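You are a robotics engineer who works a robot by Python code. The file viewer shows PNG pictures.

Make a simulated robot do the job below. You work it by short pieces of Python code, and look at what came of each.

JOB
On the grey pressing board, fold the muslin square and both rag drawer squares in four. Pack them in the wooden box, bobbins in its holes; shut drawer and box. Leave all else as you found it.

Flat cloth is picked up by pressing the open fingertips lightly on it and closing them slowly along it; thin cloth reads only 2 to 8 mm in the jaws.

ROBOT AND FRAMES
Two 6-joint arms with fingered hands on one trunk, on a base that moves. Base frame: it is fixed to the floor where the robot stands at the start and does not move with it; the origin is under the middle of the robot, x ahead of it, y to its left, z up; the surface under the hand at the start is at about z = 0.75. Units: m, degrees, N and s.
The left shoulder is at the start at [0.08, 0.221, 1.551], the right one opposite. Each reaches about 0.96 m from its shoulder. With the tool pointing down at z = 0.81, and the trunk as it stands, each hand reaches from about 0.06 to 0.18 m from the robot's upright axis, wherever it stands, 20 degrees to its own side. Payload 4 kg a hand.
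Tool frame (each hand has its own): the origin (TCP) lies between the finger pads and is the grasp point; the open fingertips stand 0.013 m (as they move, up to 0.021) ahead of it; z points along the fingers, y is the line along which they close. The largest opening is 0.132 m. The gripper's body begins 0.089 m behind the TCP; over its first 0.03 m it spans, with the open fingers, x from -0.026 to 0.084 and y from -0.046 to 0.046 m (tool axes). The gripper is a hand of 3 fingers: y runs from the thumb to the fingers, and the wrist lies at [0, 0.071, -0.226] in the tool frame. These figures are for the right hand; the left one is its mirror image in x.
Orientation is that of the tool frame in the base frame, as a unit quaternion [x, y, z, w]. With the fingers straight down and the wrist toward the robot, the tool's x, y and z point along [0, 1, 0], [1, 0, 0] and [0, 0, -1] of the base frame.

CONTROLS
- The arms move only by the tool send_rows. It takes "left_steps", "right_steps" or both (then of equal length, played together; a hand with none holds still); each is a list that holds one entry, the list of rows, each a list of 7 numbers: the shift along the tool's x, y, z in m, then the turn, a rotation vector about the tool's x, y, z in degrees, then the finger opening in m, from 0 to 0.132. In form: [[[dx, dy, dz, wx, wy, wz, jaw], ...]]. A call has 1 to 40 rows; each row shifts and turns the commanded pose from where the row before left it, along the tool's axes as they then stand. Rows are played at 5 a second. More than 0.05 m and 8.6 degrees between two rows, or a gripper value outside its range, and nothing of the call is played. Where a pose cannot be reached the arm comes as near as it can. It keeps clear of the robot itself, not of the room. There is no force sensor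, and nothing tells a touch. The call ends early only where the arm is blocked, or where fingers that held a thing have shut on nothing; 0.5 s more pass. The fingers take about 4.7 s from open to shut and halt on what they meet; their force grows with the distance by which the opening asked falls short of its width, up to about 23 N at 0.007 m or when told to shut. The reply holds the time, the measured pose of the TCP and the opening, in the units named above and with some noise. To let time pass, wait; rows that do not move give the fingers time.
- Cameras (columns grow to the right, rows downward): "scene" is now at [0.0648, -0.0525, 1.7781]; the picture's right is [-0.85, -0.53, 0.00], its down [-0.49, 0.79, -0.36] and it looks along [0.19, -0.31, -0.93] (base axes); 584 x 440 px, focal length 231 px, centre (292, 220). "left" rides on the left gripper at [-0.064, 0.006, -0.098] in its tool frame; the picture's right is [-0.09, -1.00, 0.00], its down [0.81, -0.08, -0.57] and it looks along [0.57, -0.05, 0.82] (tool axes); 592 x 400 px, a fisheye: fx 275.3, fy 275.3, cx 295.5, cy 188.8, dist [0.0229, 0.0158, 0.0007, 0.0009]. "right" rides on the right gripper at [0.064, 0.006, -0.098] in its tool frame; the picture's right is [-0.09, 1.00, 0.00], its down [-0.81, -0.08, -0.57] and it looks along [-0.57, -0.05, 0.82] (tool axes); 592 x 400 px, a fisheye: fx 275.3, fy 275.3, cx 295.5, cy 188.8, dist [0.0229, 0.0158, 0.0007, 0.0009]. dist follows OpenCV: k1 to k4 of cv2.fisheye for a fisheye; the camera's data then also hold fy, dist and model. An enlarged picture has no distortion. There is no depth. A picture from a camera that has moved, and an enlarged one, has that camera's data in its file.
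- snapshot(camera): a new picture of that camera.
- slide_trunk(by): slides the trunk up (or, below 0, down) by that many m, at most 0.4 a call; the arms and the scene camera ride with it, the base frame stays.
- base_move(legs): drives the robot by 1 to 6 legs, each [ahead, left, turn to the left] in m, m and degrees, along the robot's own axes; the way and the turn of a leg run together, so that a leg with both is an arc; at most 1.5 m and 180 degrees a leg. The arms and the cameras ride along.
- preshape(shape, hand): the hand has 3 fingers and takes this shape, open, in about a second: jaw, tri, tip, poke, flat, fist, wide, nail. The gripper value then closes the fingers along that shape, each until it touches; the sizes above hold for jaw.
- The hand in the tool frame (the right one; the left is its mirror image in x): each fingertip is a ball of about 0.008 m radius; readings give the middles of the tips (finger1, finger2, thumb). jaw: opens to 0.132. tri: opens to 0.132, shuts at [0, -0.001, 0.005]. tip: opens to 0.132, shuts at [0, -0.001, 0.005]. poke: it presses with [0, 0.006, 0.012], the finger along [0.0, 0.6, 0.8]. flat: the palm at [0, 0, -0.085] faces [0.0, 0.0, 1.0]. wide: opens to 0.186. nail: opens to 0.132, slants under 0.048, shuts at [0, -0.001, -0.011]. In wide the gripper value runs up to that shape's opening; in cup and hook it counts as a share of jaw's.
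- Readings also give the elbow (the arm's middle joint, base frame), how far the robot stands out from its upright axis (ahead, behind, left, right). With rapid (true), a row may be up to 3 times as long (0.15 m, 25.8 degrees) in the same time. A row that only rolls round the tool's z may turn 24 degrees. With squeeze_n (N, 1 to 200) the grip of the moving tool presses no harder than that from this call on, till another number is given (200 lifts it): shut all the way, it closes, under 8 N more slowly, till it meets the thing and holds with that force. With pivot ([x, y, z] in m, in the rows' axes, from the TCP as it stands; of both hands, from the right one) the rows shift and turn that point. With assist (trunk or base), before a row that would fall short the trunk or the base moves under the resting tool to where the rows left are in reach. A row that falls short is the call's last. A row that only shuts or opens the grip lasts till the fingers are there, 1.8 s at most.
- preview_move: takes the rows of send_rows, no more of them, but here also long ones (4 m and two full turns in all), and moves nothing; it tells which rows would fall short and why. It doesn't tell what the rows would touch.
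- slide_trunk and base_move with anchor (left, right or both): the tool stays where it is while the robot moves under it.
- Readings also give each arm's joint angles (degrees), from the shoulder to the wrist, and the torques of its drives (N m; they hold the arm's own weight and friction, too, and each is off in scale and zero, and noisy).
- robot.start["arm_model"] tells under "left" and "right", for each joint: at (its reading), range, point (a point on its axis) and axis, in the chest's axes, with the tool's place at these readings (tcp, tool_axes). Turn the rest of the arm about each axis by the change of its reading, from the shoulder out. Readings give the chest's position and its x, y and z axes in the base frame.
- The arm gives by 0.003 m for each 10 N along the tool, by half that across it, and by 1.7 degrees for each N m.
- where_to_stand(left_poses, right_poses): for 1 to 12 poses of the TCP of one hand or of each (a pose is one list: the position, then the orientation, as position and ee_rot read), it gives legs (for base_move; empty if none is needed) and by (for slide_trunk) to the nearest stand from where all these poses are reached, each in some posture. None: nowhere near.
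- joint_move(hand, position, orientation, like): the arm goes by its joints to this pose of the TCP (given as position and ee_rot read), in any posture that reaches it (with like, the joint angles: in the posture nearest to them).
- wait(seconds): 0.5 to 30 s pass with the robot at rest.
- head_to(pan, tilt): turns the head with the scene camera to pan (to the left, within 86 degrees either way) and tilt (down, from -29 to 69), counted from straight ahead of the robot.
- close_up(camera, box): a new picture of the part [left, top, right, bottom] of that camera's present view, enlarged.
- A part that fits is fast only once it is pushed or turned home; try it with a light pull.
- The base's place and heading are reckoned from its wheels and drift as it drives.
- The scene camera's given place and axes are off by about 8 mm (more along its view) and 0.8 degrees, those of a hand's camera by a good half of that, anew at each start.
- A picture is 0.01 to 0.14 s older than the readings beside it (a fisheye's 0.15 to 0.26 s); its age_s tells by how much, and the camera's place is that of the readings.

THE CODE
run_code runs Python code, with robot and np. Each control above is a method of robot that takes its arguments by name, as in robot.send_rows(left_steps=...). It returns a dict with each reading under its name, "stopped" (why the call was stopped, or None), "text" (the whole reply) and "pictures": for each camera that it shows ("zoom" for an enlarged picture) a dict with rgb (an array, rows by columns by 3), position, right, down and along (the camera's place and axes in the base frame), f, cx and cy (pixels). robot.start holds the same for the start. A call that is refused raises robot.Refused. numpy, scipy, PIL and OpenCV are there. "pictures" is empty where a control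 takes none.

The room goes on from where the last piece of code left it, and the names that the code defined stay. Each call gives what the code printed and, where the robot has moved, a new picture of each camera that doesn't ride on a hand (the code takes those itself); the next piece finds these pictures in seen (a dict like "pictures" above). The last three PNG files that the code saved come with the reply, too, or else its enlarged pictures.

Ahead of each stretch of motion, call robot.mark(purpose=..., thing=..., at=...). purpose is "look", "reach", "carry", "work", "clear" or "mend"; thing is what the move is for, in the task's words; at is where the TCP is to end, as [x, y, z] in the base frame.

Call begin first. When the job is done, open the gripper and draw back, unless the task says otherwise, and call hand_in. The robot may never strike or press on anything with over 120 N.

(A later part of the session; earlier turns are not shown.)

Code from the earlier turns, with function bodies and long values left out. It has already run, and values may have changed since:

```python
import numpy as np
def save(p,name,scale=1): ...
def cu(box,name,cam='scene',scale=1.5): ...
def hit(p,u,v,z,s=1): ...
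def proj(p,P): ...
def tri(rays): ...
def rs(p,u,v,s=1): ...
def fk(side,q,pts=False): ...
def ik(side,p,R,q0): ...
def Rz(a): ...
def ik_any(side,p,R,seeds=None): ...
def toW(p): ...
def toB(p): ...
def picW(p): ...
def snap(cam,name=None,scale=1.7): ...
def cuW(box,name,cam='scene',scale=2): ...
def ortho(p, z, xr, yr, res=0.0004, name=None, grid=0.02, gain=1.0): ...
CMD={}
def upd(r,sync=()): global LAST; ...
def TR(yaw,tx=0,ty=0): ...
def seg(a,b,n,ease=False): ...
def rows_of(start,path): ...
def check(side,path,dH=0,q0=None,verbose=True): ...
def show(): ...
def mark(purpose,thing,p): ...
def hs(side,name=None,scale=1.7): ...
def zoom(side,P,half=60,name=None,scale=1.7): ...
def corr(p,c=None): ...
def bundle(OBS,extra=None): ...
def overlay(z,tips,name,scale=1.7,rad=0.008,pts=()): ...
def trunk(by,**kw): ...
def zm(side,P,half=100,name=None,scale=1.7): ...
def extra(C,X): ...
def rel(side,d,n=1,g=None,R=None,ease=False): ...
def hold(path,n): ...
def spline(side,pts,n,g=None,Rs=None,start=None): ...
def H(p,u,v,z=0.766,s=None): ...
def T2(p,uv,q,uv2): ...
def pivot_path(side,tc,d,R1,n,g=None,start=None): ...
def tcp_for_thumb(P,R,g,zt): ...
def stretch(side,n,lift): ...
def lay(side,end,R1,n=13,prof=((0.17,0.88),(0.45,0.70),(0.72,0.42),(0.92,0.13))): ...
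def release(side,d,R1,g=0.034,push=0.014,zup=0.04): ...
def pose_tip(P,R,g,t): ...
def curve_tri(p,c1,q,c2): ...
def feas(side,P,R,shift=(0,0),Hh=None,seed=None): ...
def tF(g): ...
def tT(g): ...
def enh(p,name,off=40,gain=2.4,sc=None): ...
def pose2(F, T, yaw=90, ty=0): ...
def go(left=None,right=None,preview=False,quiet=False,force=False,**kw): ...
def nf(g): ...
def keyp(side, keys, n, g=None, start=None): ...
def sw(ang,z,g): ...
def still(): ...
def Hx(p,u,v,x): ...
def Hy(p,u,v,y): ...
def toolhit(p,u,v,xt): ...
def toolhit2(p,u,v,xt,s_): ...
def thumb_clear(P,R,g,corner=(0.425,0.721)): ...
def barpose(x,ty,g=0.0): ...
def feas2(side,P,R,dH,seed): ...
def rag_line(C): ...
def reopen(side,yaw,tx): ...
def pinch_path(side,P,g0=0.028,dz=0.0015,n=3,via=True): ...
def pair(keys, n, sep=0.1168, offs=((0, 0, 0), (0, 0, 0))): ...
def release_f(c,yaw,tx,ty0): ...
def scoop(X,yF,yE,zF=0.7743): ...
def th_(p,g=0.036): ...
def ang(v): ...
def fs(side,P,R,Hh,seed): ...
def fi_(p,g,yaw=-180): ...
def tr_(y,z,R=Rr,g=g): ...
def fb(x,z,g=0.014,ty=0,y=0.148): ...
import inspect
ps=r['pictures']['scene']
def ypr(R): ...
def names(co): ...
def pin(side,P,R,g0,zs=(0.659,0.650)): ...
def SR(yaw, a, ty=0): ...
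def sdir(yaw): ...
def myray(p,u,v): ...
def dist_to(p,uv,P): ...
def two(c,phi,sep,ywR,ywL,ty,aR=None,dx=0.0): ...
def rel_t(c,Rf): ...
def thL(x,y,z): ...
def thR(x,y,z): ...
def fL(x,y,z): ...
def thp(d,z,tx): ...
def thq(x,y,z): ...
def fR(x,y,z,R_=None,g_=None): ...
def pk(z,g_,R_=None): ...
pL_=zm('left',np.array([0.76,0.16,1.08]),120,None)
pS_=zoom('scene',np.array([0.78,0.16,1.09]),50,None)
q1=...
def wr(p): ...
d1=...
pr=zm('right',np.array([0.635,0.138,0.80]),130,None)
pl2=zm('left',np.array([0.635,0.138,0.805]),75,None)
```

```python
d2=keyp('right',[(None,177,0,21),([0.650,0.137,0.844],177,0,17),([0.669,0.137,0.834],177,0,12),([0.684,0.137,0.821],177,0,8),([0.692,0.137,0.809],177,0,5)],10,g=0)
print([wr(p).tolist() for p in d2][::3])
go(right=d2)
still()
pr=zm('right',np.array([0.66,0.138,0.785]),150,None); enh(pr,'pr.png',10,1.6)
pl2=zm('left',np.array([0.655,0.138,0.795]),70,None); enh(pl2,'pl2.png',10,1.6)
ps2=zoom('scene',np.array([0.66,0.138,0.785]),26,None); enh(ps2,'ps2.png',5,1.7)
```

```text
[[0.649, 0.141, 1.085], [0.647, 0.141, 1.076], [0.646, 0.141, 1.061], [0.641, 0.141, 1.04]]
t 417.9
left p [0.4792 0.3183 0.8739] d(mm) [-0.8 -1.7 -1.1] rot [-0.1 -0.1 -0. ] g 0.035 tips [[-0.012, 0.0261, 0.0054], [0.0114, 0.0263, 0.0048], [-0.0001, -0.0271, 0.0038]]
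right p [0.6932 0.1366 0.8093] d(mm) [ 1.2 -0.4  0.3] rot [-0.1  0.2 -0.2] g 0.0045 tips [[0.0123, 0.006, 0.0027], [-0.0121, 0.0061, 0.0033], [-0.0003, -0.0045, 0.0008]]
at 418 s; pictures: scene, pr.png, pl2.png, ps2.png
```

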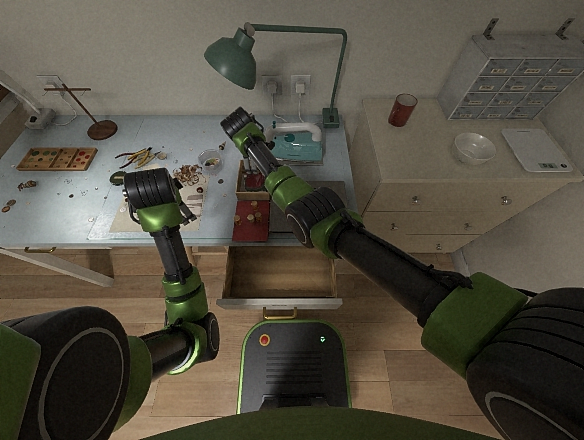

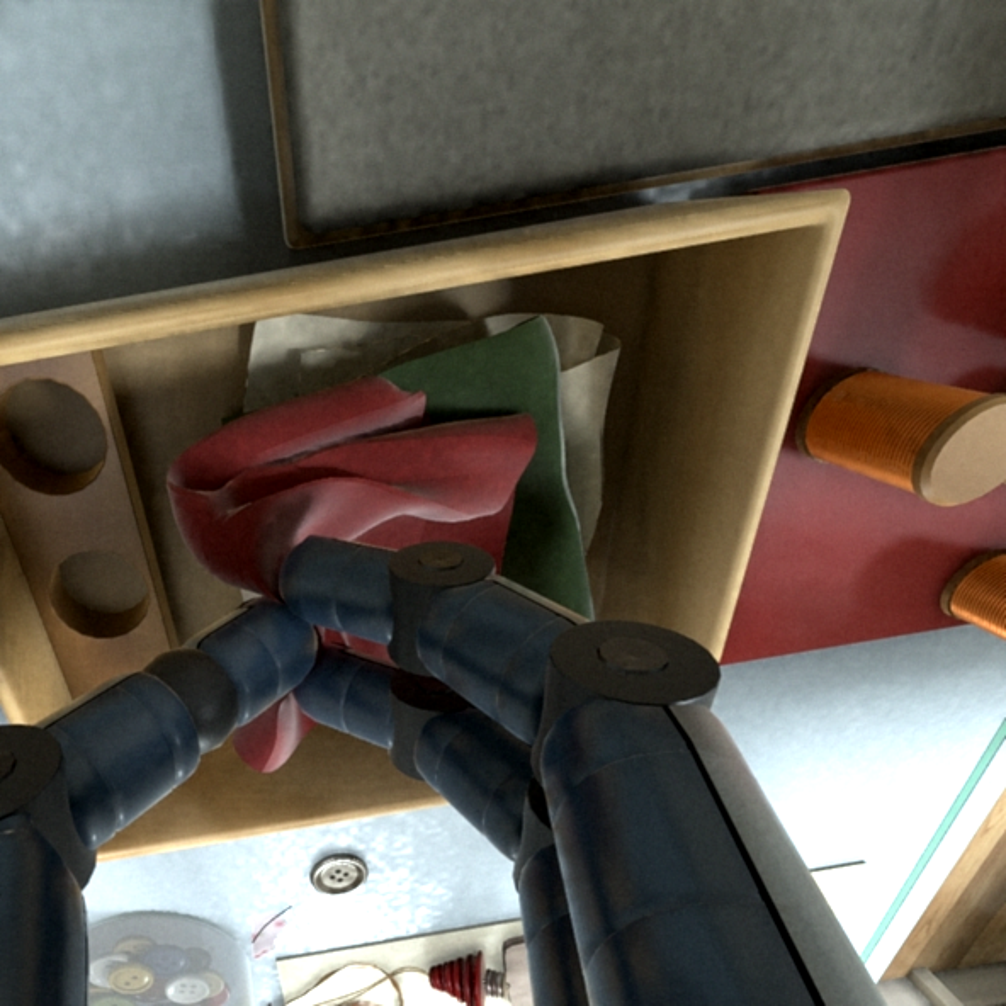

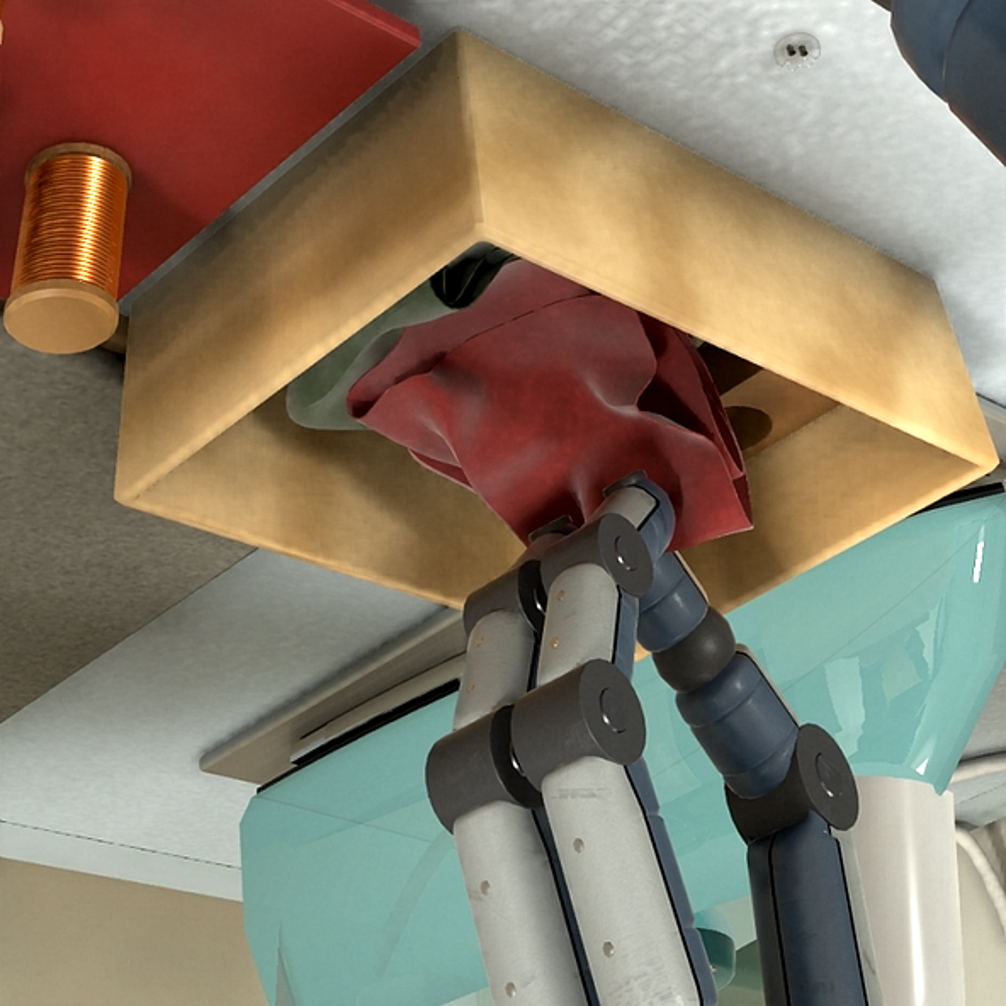

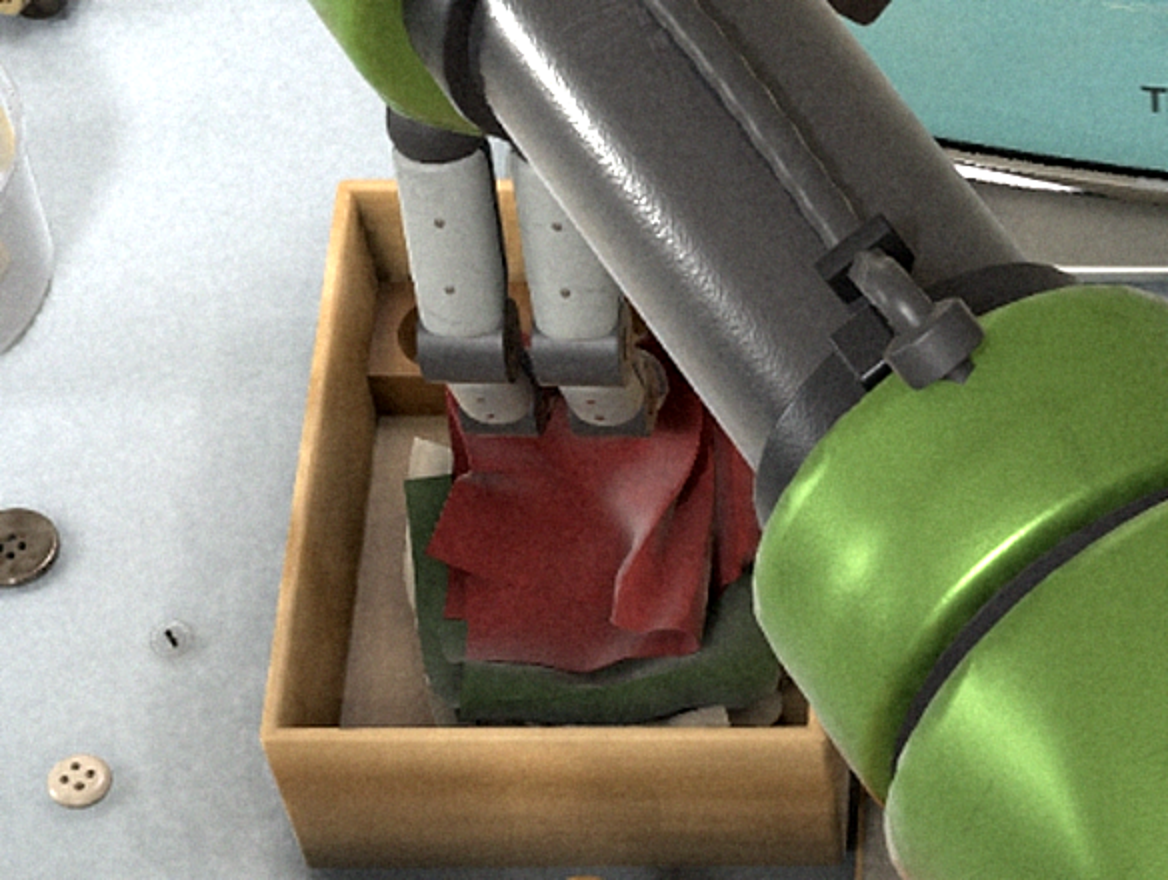

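```python
print('top spine end',T2(pr,(535,420),ps2,(700,650)),T2(pr,(535,420),pl2,(347,405)))
print('bottom spine end',[H(pr,420,398,z_).round(4).tolist() for z_ in (0.772,0.78)])
print('fold spine',[H(pr,168,485,z_).round(4).tolist() for z_ in (0.785,0.795,0.805)])
print('fold free',T2(pr,(265,771),pl2,(753,527)))
print('L1',T2(ps2,(427,553),pl2,(636,310)),'L2',H(ps2,465,657,0.773).round(4),'L4',H(ps2,443,617,0.768).round(4))
print('block edge',[H(pr,u,v,0.769).round(4).tolist() for u,v in [(92,355),(168,640)]],'holes',[H(pr,u,v,0.769).round(4).tolist() for u,v in [(50,436),(99,593)]])
```

```text
top spine end (array([0.6372, 0.1121, 0.7747]), 1.8) (array([0.6383, 0.1123, 0.7785]), 0.7)
bottom spine end [[0.6599, 0.1062, 0.772], [0.6621, 0.1043, 0.78]]
fold spine [[0.712, 0.1105, 0.785], [0.7108, 0.1075, 0.795], [0.7096, 0.1045, 0.805]]
fold free (array([0.704 , 0.1636, 0.8107]), 0.5)
L1 (array([0.6664, 0.1725, 0.7754]), 2.6) L2 [0.6366 0.1613 0.773 ] L4 [0.6513 0.1682 0.768 ]
block edge [[0.7222, 0.0882, 0.769], [0.7231, 0.1528, 0.769]] holes [[0.735, 0.1013, 0.769], [0.7357, 0.1372, 0.769]]
at 418 s; pictures: none, as the robot has not moved
```

```python
d3=keyp('right',[(None,177,0,5),([0.6915,0.1385,0.801],177,0,6),([0.691,0.140,0.793],177,0,7)],4,g=0)
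go(right=d3,quiet=True)
c_=list(CMD['right']); Fb=c_[0]+c_[1]@np.array([0,0.006,0.003])
rl=[list(pose_tip(Fb+[0,0,0.0008*i],TR(177,0,7-0.8*i),g_,tF(g_))) for i,g_ in enumerate((0.012,0.018,0.024,0.030,0.035))]
for dx_,dz_ in ((-0.002,0.012),(-0.008,0.026),(-0.018,0.044)):
    rl.append(list(pose_tip(Fb+[dx_,0,dz_],TR(177,0,2),0.035,tF(0.035))))
for p_ in rl: print(p_[0].round(4),(p_[0]+p_[1]@tT(p_[2])).round(4),wr(p_))
mark('clear','red rag square',rl[-1][0])
go(right=rl,squeeze_n=200)
still()
pr=zm('right',np.array([0.665,0.138,0.775]),130,None); enh(pr,'pr.png',10,1.6)
pl2=zm('left',np.array([0.665,0.138,0.79]),65,None); enh(pl2,'pl2.png',10,1.6)
ps2=zoom('scene',np.array([0.665,0.138,0.785]),24,None); enh(ps2,'ps2.png',5,1.7)
```

```text
[0.6992 0.1396 0.794 ] [0.7136 0.1388 0.7882] [0.656 0.143 1.027]
[0.7021 0.1394 0.7947] [0.7195 0.1385 0.7888] [0.656 0.143 1.027]
[0.705  0.1393 0.7955] [0.7255 0.1382 0.7895] [0.656 0.143 1.027]
[0.708  0.1391 0.7963] [0.7316 0.1379 0.7904] [0.655 0.143 1.027]
[0.7104 0.139  0.7973] [0.7366 0.1376 0.7915] [0.655 0.143 1.027]
[0.7083 0.139  0.8069] [0.7346 0.1376 0.8019] [0.645 0.143 1.035]
[0.7023 0.139  0.8209] [0.7286 0.1376 0.8159] [0.639 0.143 1.049]
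[0.6923 0.139  0.8389] [0.7186 0.1376 0.8339] [0.629 0.143 1.067]
t 421.3
left p [0.4792 0.3183 0.8739] d(mm) [-0.8 -1.7 -1.1] rot [-0.1  0.1 -0. ] g 0.035 tips [[-0.012, 0.0261, 0.0054], [0.0114, 0.0263, 0.0048], [-0.0001, -0.0271, 0.0038]]
right p [0.693  0.1388 0.8388] d(mm) [ 0.7 -0.2 -0.1] rot [-0.3  0.3 -0.3] g 0.0347 tips [[0.0113, 0.0256, 0.0044], [-0.0115, 0.0243, 0.0047], [-0.0005, -0.0262, 0.0036]]
at 421 s; pictures: scene, pr.png, pl2.png, ps2.png
```

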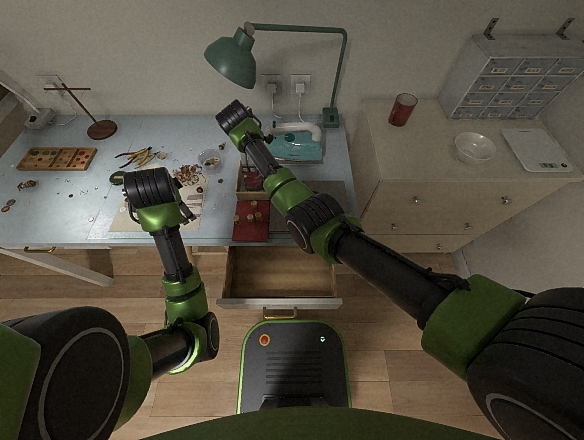

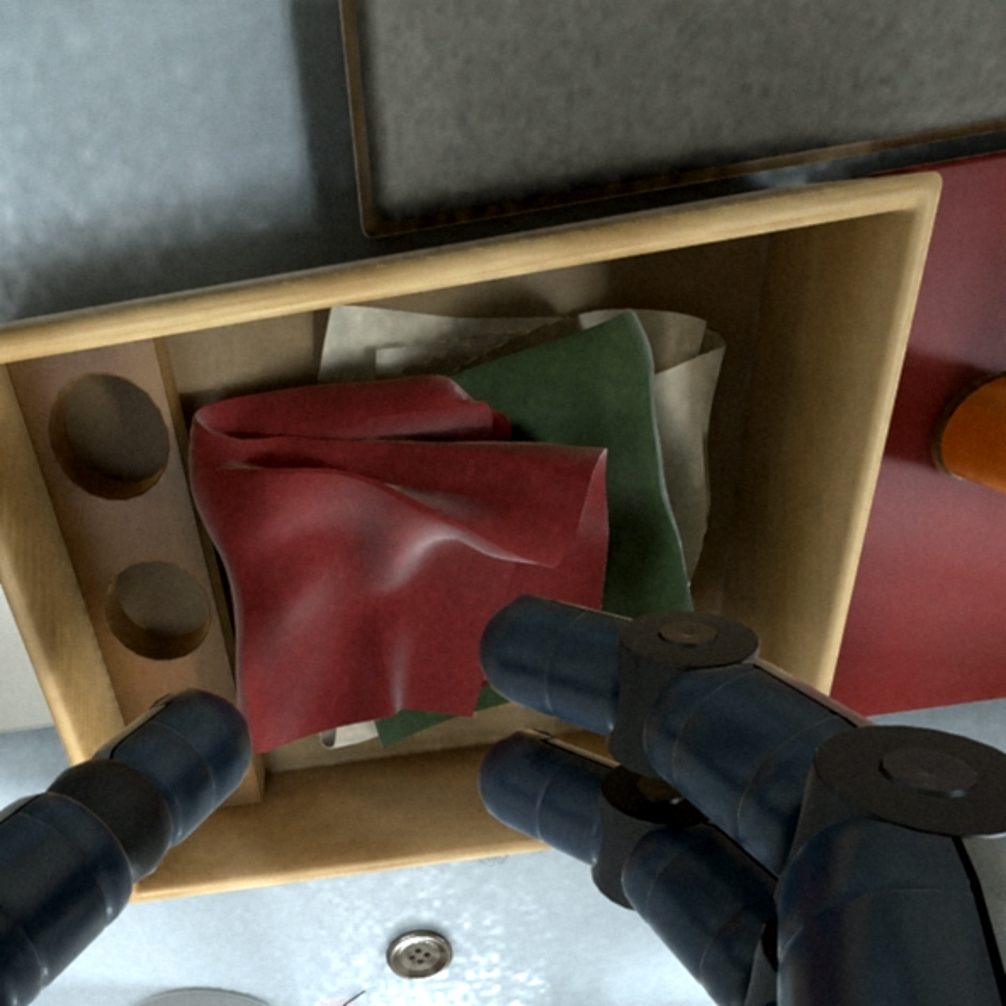

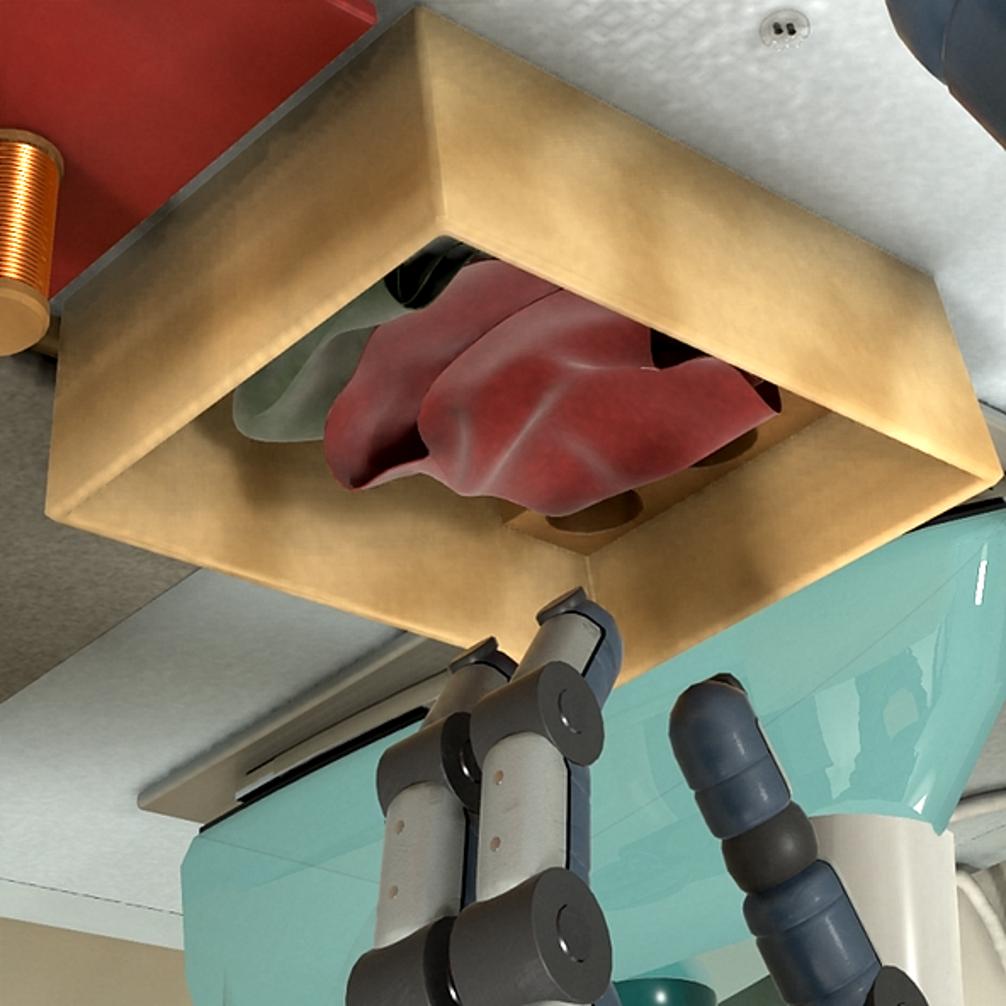

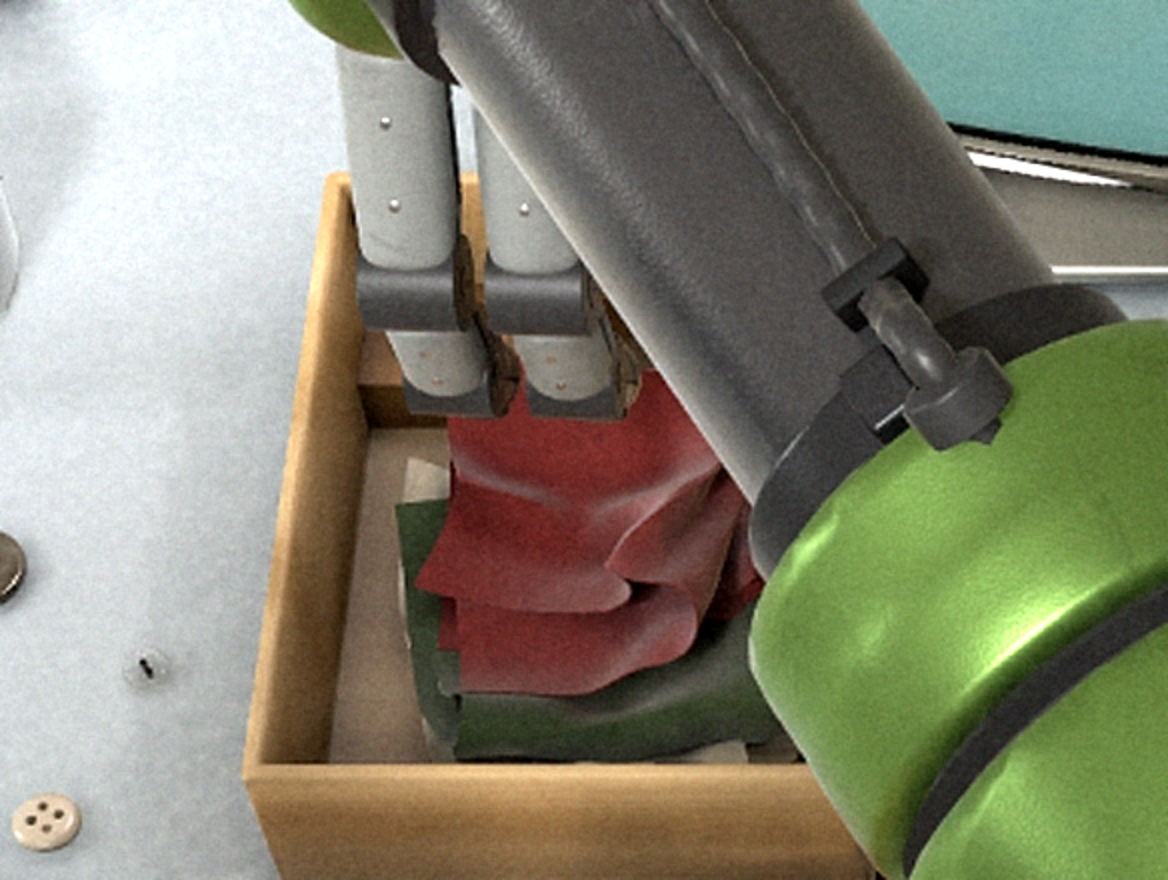

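```python
print('top spine end',T2(pr,(607,449),pl2,(355,488)))
print('pleat end',T2(pr,(555,567),pl2,(422,415)))
print('fold free',T2(pr,(252,751),pl2,(780,408)))
print('buckle',T2(pr,(398,708),pl2,(652,367)))
print('L1',T2(pr,(473,714),ps2,(416,586)))
print('L2',H(ps2,460,690,0.773).round(4),'L4',H(ps2,438,648,0.768).round(4))
for z_ in (0.772,0.78): print('fold',[H(pr,u,v,z_).round(4).tolist() for u,v in [(195,412),(190,470),(215,550),(238,640),(245,740)]])
```

```text
top spine end (array([0.6467, 0.1149, 0.7937]), 2.2)
pleat end (array([0.6516, 0.1354, 0.7861]), 0.7)
fold free (array([0.7203, 0.1706, 0.7804]), 0.3)
buckle (array([0.6861, 0.1659, 0.7797]), 0.6)
L1 (array([0.6671, 0.1755, 0.7679]), 1.1)
L2 [0.636 0.162 0.773] L4 [0.6504 0.1685 0.768 ]
fold [[0.7165, 0.0996, 0.772], [0.7201, 0.1097, 0.772], [0.7189, 0.126, 0.772], [0.7186, 0.1465, 0.772], [0.7226, 0.1721, 0.772]]
fold [[0.7153, 0.0984, 0.78], [0.7187, 0.1081, 0.78], [0.7176, 0.1236, 0.78], [0.7173, 0.1432, 0.78], [0.7211, 0.1675, 0.78]]
at 421 s; pictures: none, as the robot has not moved
```

```python
gq=0.022; Rq=TR(178,0,-16)
def fB(x,y,z): return list(pose_tip(np.array([x-0.0008,y,z]),Rq,gq,tF(gq)))
sm=seg(list(CMD['right']),fB(0.679,0.151,0.803),6,True)+[fB(*p_) for p_ in [(0.680,0.151,0.794),(0.680,0.151,0.786),(0.679,0.151,0.7822),(0.675,0.1505,0.7818),(0.671,0.150,0.7815),(0.667,0.1495,0.7812)]]
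_=check('right',sm)
mark('work','red rag square',sm[-1][0])
go(right=sm)
still()
pr=zm('right',np.array([0.668,0.14,0.775]),150,None); enh(pr,'pr.png',10,1.7)
ps2=zoom('scene',np.array([0.665,0.138,0.785]),24,None); enh(ps2,'ps2.png',5,1.7)
```

```text
right ik err 0.0000 min [ -38.   37.    0.   53.  -39.  -70. -141.] max [ -34.   49.    0.   63.  -24.  -57. -131.] end [ -38.   37.    0.   63.  -39.  -58. -131.]
t 424.2
left p [0.4791 0.3183 0.8739] d(mm) [-0.9 -1.7 -1.1] rot [-0.1  0.1 -0. ] g 0.035 tips [[-0.012, 0.0261, 0.0054], [0.0114, 0.0263, 0.0048], [-0.0001, -0.0271, 0.0038]]
right p [0.6843 0.1488 0.7913] d(mm) [ 1.2 -0.   0.1] rot [-0.4  0.3 -0.3] g 0.0213 tips [[0.0127, 0.0191, 0.0056], [-0.0119, 0.0189, 0.0047], [-0.0001, -0.0197, 0.0044]]
at 424 s; pictures: scene, pr.png, ps2.png
```

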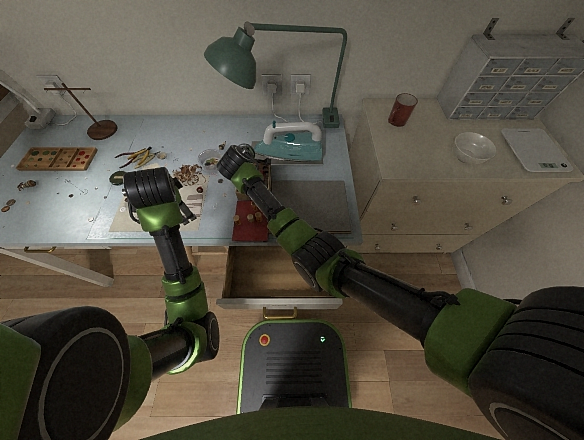

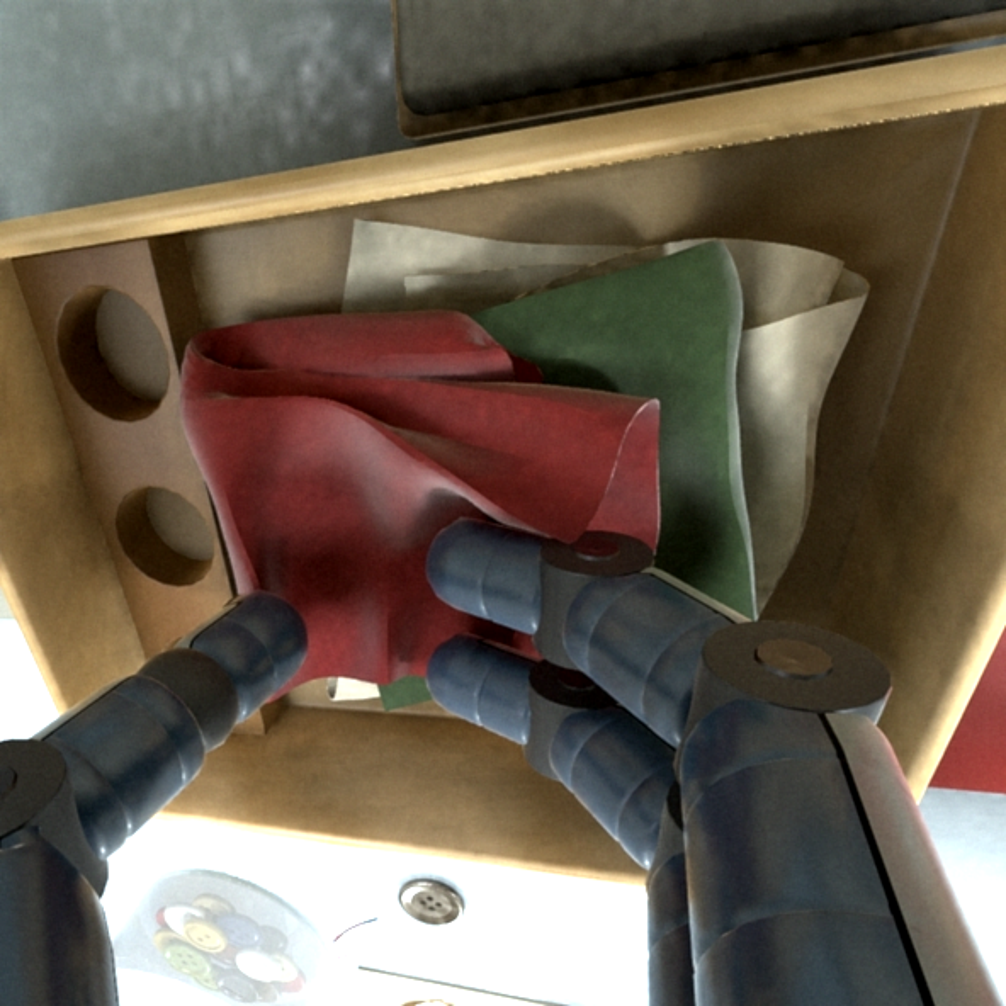

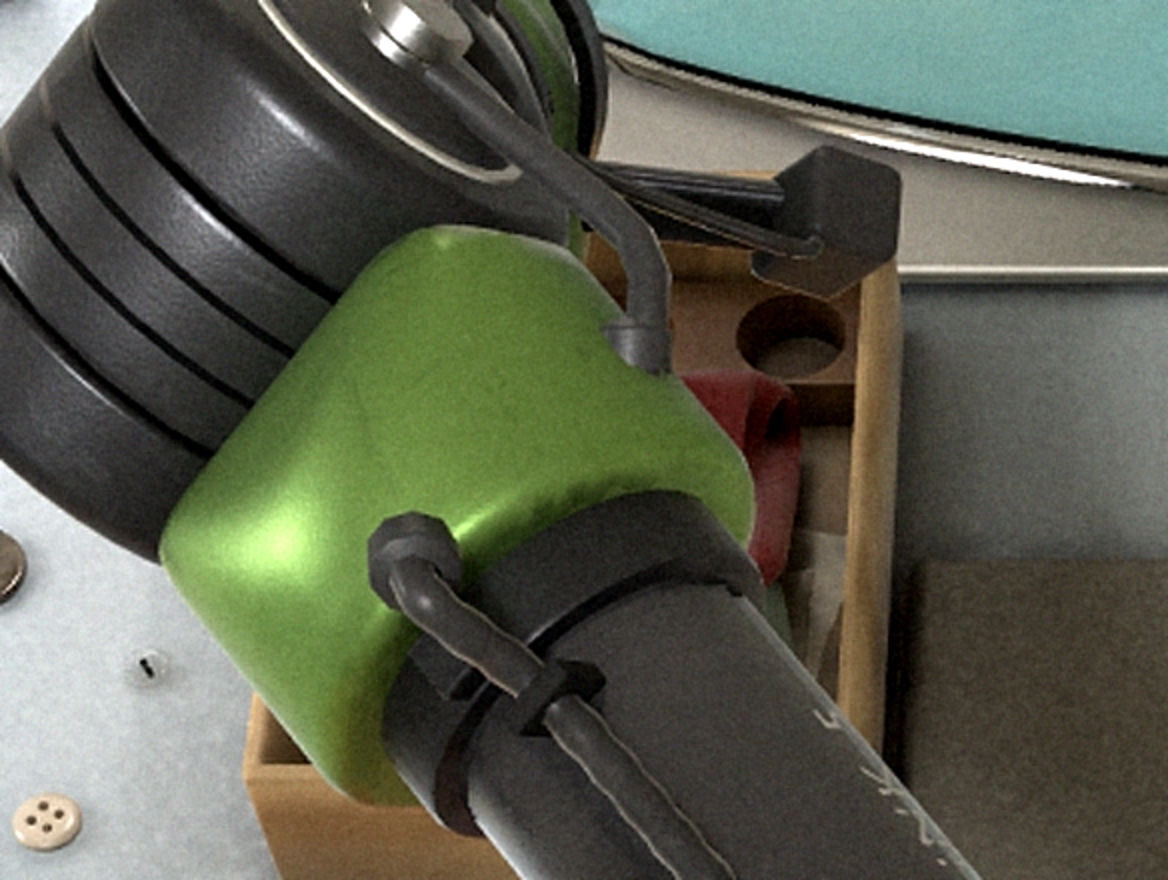

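```python
print('fold',[H(pr,u,v,0.776).round(4).tolist() for u,v in [(182,385),(215,500),(238,590),(272,702)]],'buckle',H(pr,388,680,0.776).round(4),'green fold',H(pr,742,300,0.772).round(4),'muslin',H(pr,868,290,0.758).round(4))
sm=[fB(*p_) for p_ in [(0.667,0.1495,0.7785),(0.666,0.1495,0.7765),(0.663,0.1495,0.7765),(0.660,0.1495,0.7765),(0.657,0.1495,0.7765)]]
go(right=sm)
still()
pr=zm('right',np.array([0.668,0.14,0.775]),150,None); enh(pr,'pr.png',10,1.7)
```

```text
fold [[0.7166, 0.1062, 0.776], [0.7157, 0.1269, 0.776], [0.7155, 0.1461, 0.776], [0.7139, 0.1747, 0.776]] buckle [0.686  0.1668 0.776 ] green fold [0.631  0.1027 0.772 ] muslin [0.6122 0.1052 0.758 ]
t 425.6
left p [0.4791 0.3183 0.8739] d(mm) [-0.9 -1.7 -1.1] rot [-0.1 -0.1 -0. ] g 0.035 tips [[-0.012, 0.0261, 0.0054], [0.0114, 0.0263, 0.0048], [-0.0001, -0.0271, 0.0038]]
right p [0.6748 0.1488 0.7869] d(mm) [ 1.7 -0.   0.4] rot [-0.4  0.3 -0.3] g 0.0213 tips [[0.0127, 0.0191, 0.0056], [-0.0119, 0.0189, 0.0047], [-0.0001, -0.0197, 0.0044]]
at 426 s; pictures: scene, pr.png
```

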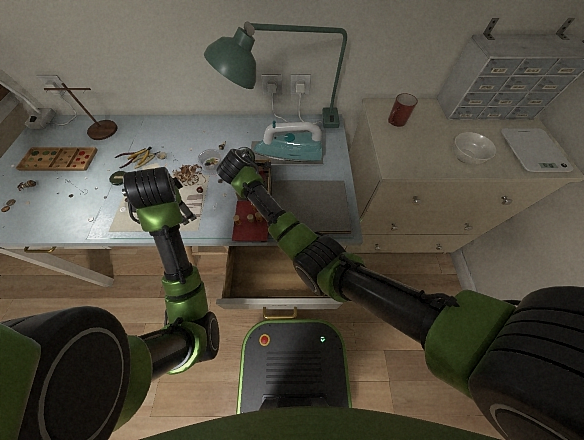

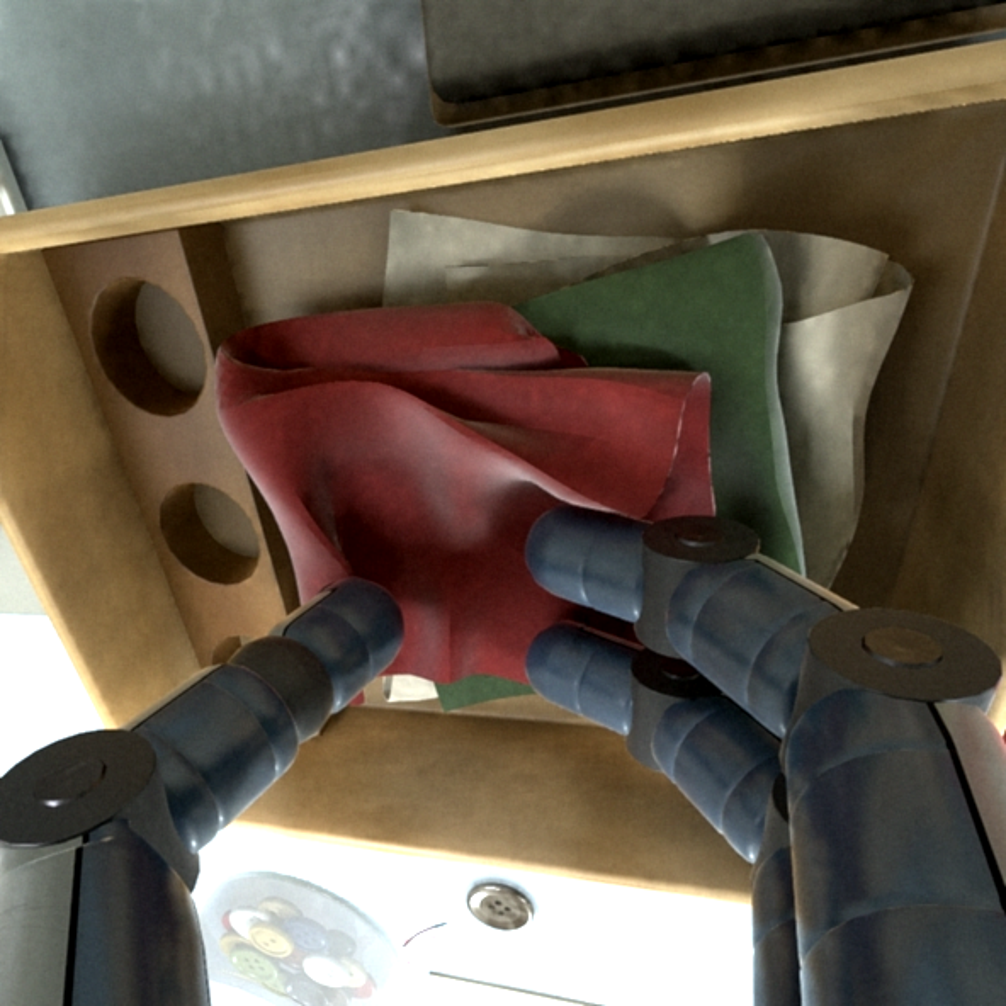

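```python
print('fold',[H(pr,u,v,0.776).round(4).tolist() for u,v in [(216,385),(250,480),(298,590),(350,706)]],'buckle',H(pr,450,680,0.773).round(4),'green fold',H(pr,781,300,0.772).round(4),'muslin',H(pr,913,280,0.758).round(4))
print('top spine',H(pr,708,374,0.785).round(4),'block',[H(pr,u,v,0.769).round(4).tolist() for u,v in [(178,232),(285,605)]])
pl2=zm('left',np.array([0.665,0.138,0.79]),65,None); enh(pl2,'pl2.png',10,1.6)
```

```text
fold [[0.7165, 0.1075, 0.776], [0.7153, 0.1242, 0.776], [0.7118, 0.1469, 0.776], [0.7069, 0.1758, 0.776]] buckle [0.684  0.1693 0.773 ] green fold [0.6298 0.1038 0.772 ] muslin [0.6114 0.1052 0.758 ]
top spine [0.6387 0.1094 0.785 ] block [[0.7198, 0.0854, 0.769], [0.7204, 0.1547, 0.769]]
at 426 s; pictures: pl2.png
```

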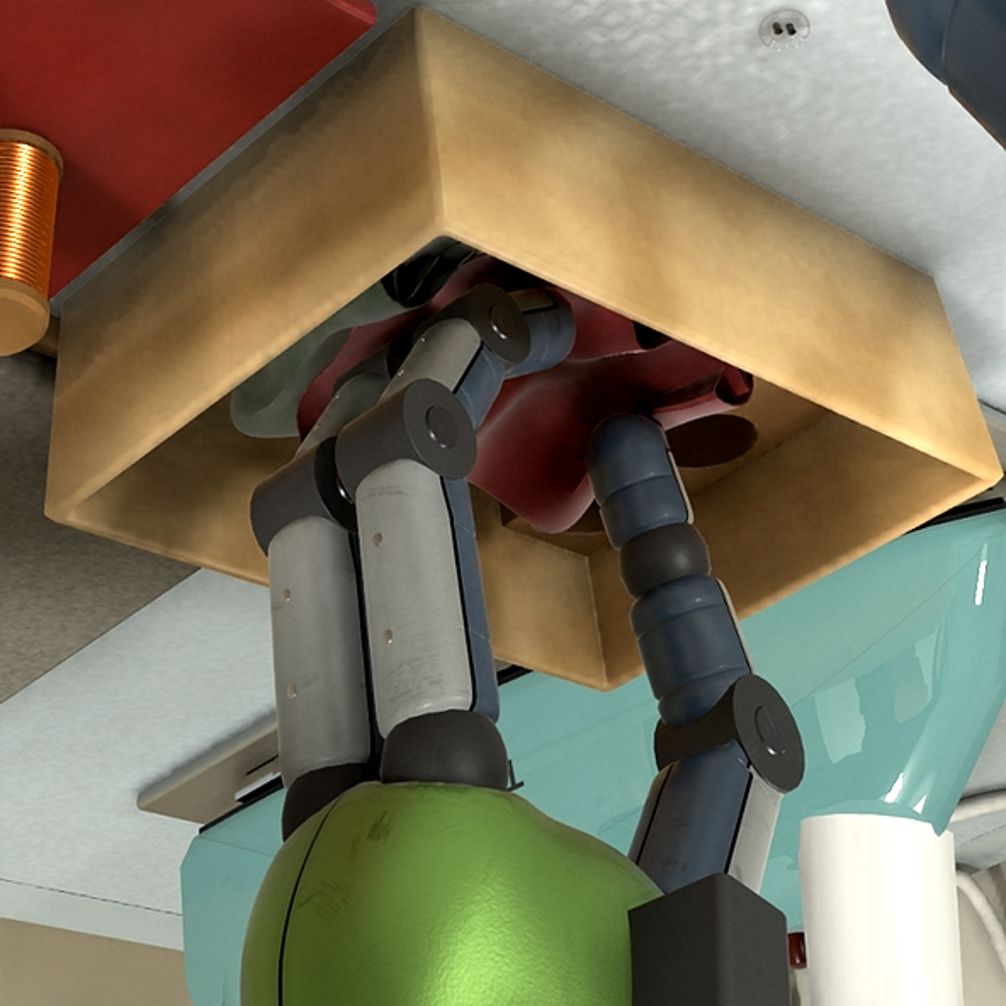

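```python
prA=zm('right',np.array([0.735,0.125,0.775]),90,None); enh(prA,'prA.png',5,1.7)
sm=[fB(0.657,0.1495,0.783),fB(0.658,0.149,0.796),fB(0.657,0.146,0.815)]
sm+=keyp('right',[(None,178,0,-16),([0.662,0.135,0.845],174,0,-12),([0.64,0.112,0.86],168,0,-8)],6,g=0.034,start=sm[-1])
mark('clear','red rag square',sm[-1][0])
go(right=sm)
still()
prB=zm('right',np.array([0.69,0.138,0.775]),115,None); enh(prB,'prB.png',5,1.6)
prC=zm('right',np.array([0.525,0.14,0.775]),75,None); enh(prC,'prC.png',5,1.6)
```

```text
t 428.0
left p [0.4792 0.3183 0.8739] d(mm) [-0.8 -1.7 -1.1] rot [-0.1  0.1 -0. ] g 0.035 tips [[-0.012, 0.0261, 0.0054], [0.0114, 0.0263, 0.0048], [-0.0001, -0.0271, 0.0038]]
right p [0.6415 0.1122 0.8597] d(mm) [ 1.5  0.2 -0.3] rot [-0.   0.2 -0.1] g 0.0322 tips [[0.011, 0.025, 0.0067], [-0.0113, 0.0253, 0.0044], [-0.0005, -0.026, 0.0046]]
at 428 s; pictures: scene, prA.png, prB.png, prC.png
```

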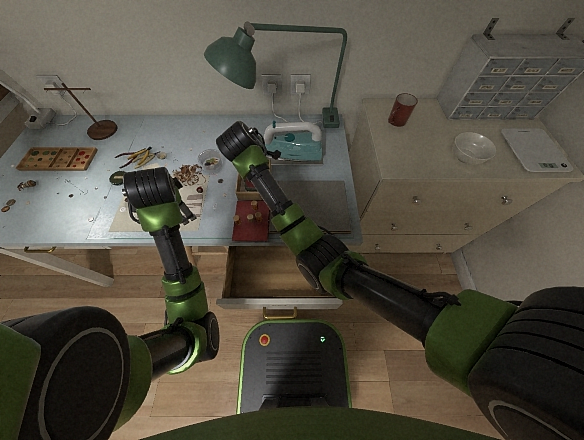

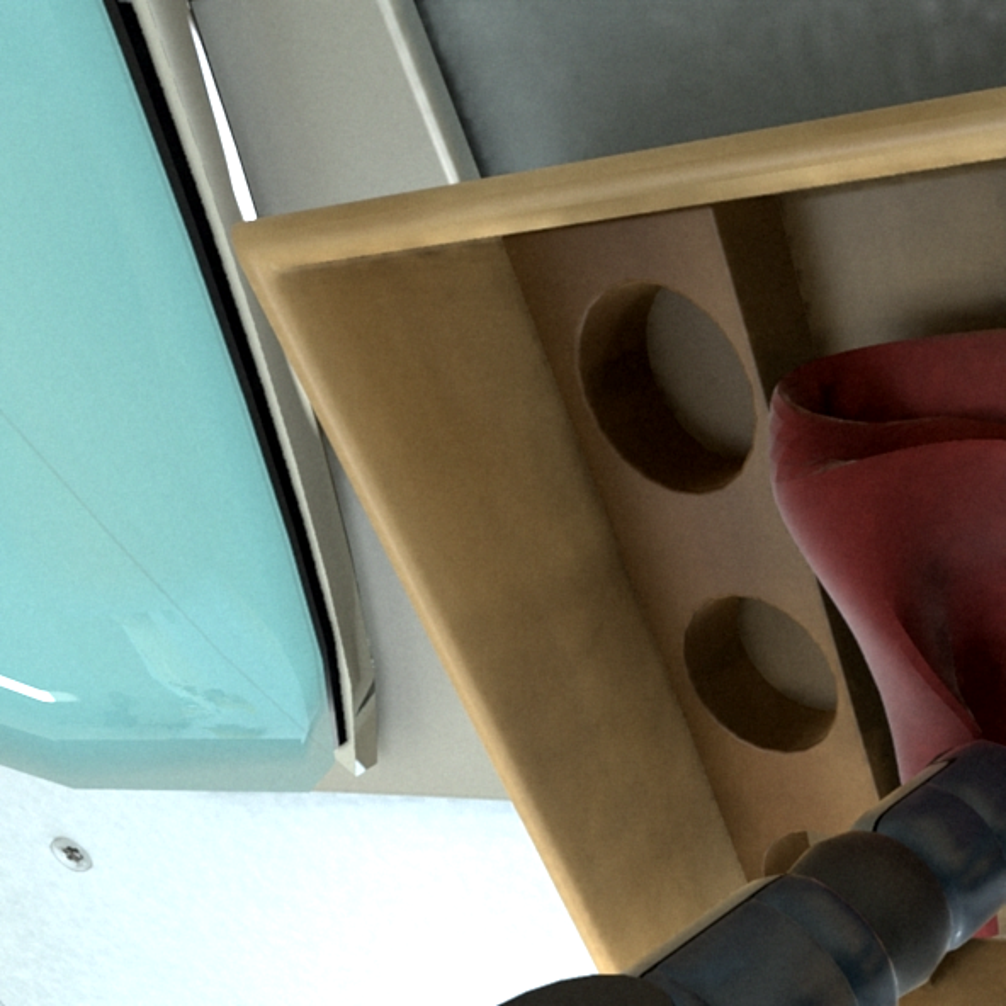

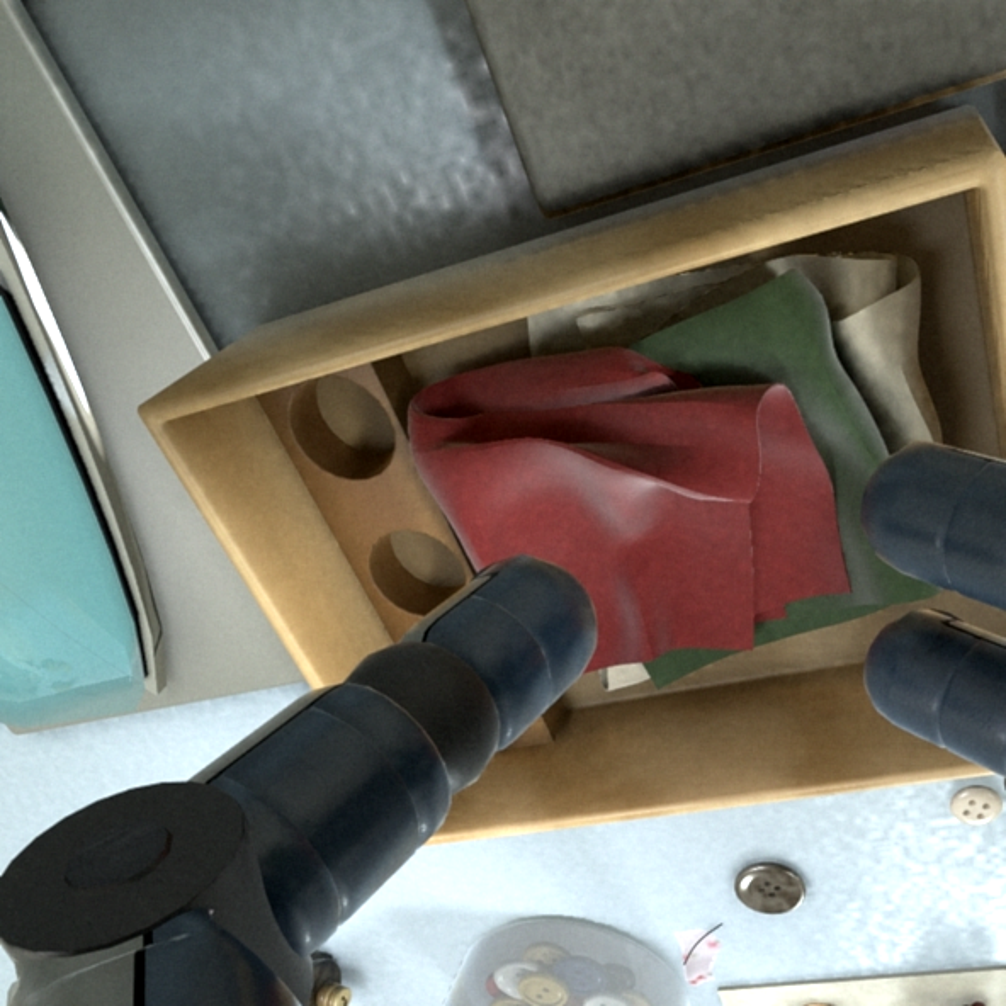

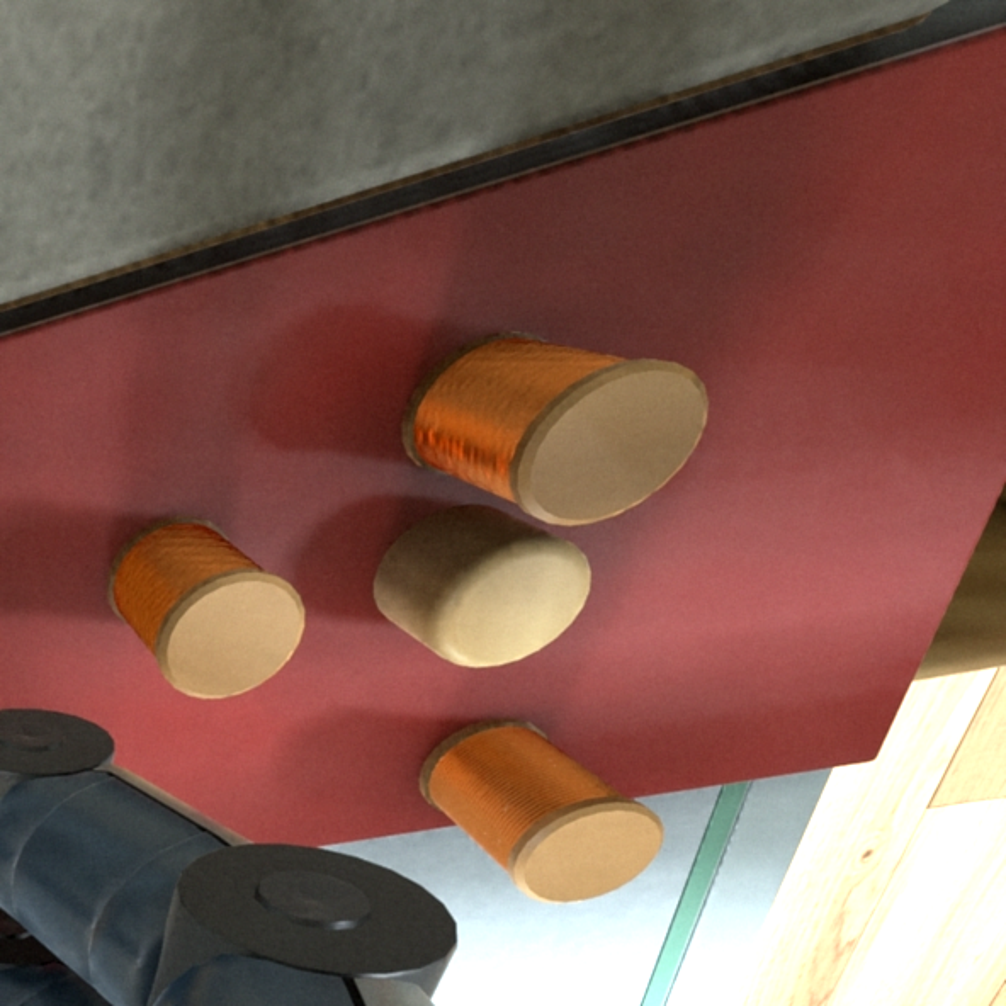

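```python
print('L1',H(prB,753,648,0.768).round(4),'L4',H(prB,786,612,0.765).round(4),'L2',H(prB,851,591,0.770).round(4),'L3?',H(prB,787,603,0.766).round(4))
plC=zm('left',np.array([0.52,0.142,0.775]),60,None); enh(plC,'plC.png',5,1.5)
plD=zm('left',np.array([0.72,0.138,0.78]),42,None); enh(plD,'plD.png',5,1.6)
psC=zoom('scene',np.array([0.51,0.14,0.775]),24,None); enh(psC,'psC.png',5,1.8)
```

```text
L1 [0.664  0.1746 0.768 ] L4 [0.6547 0.1685 0.765 ] L2 [0.6386 0.1633 0.77  ] L3? [0.6537 0.1656 0.766 ]
at 428 s; pictures: plC.png, plD.png, psC.png
```

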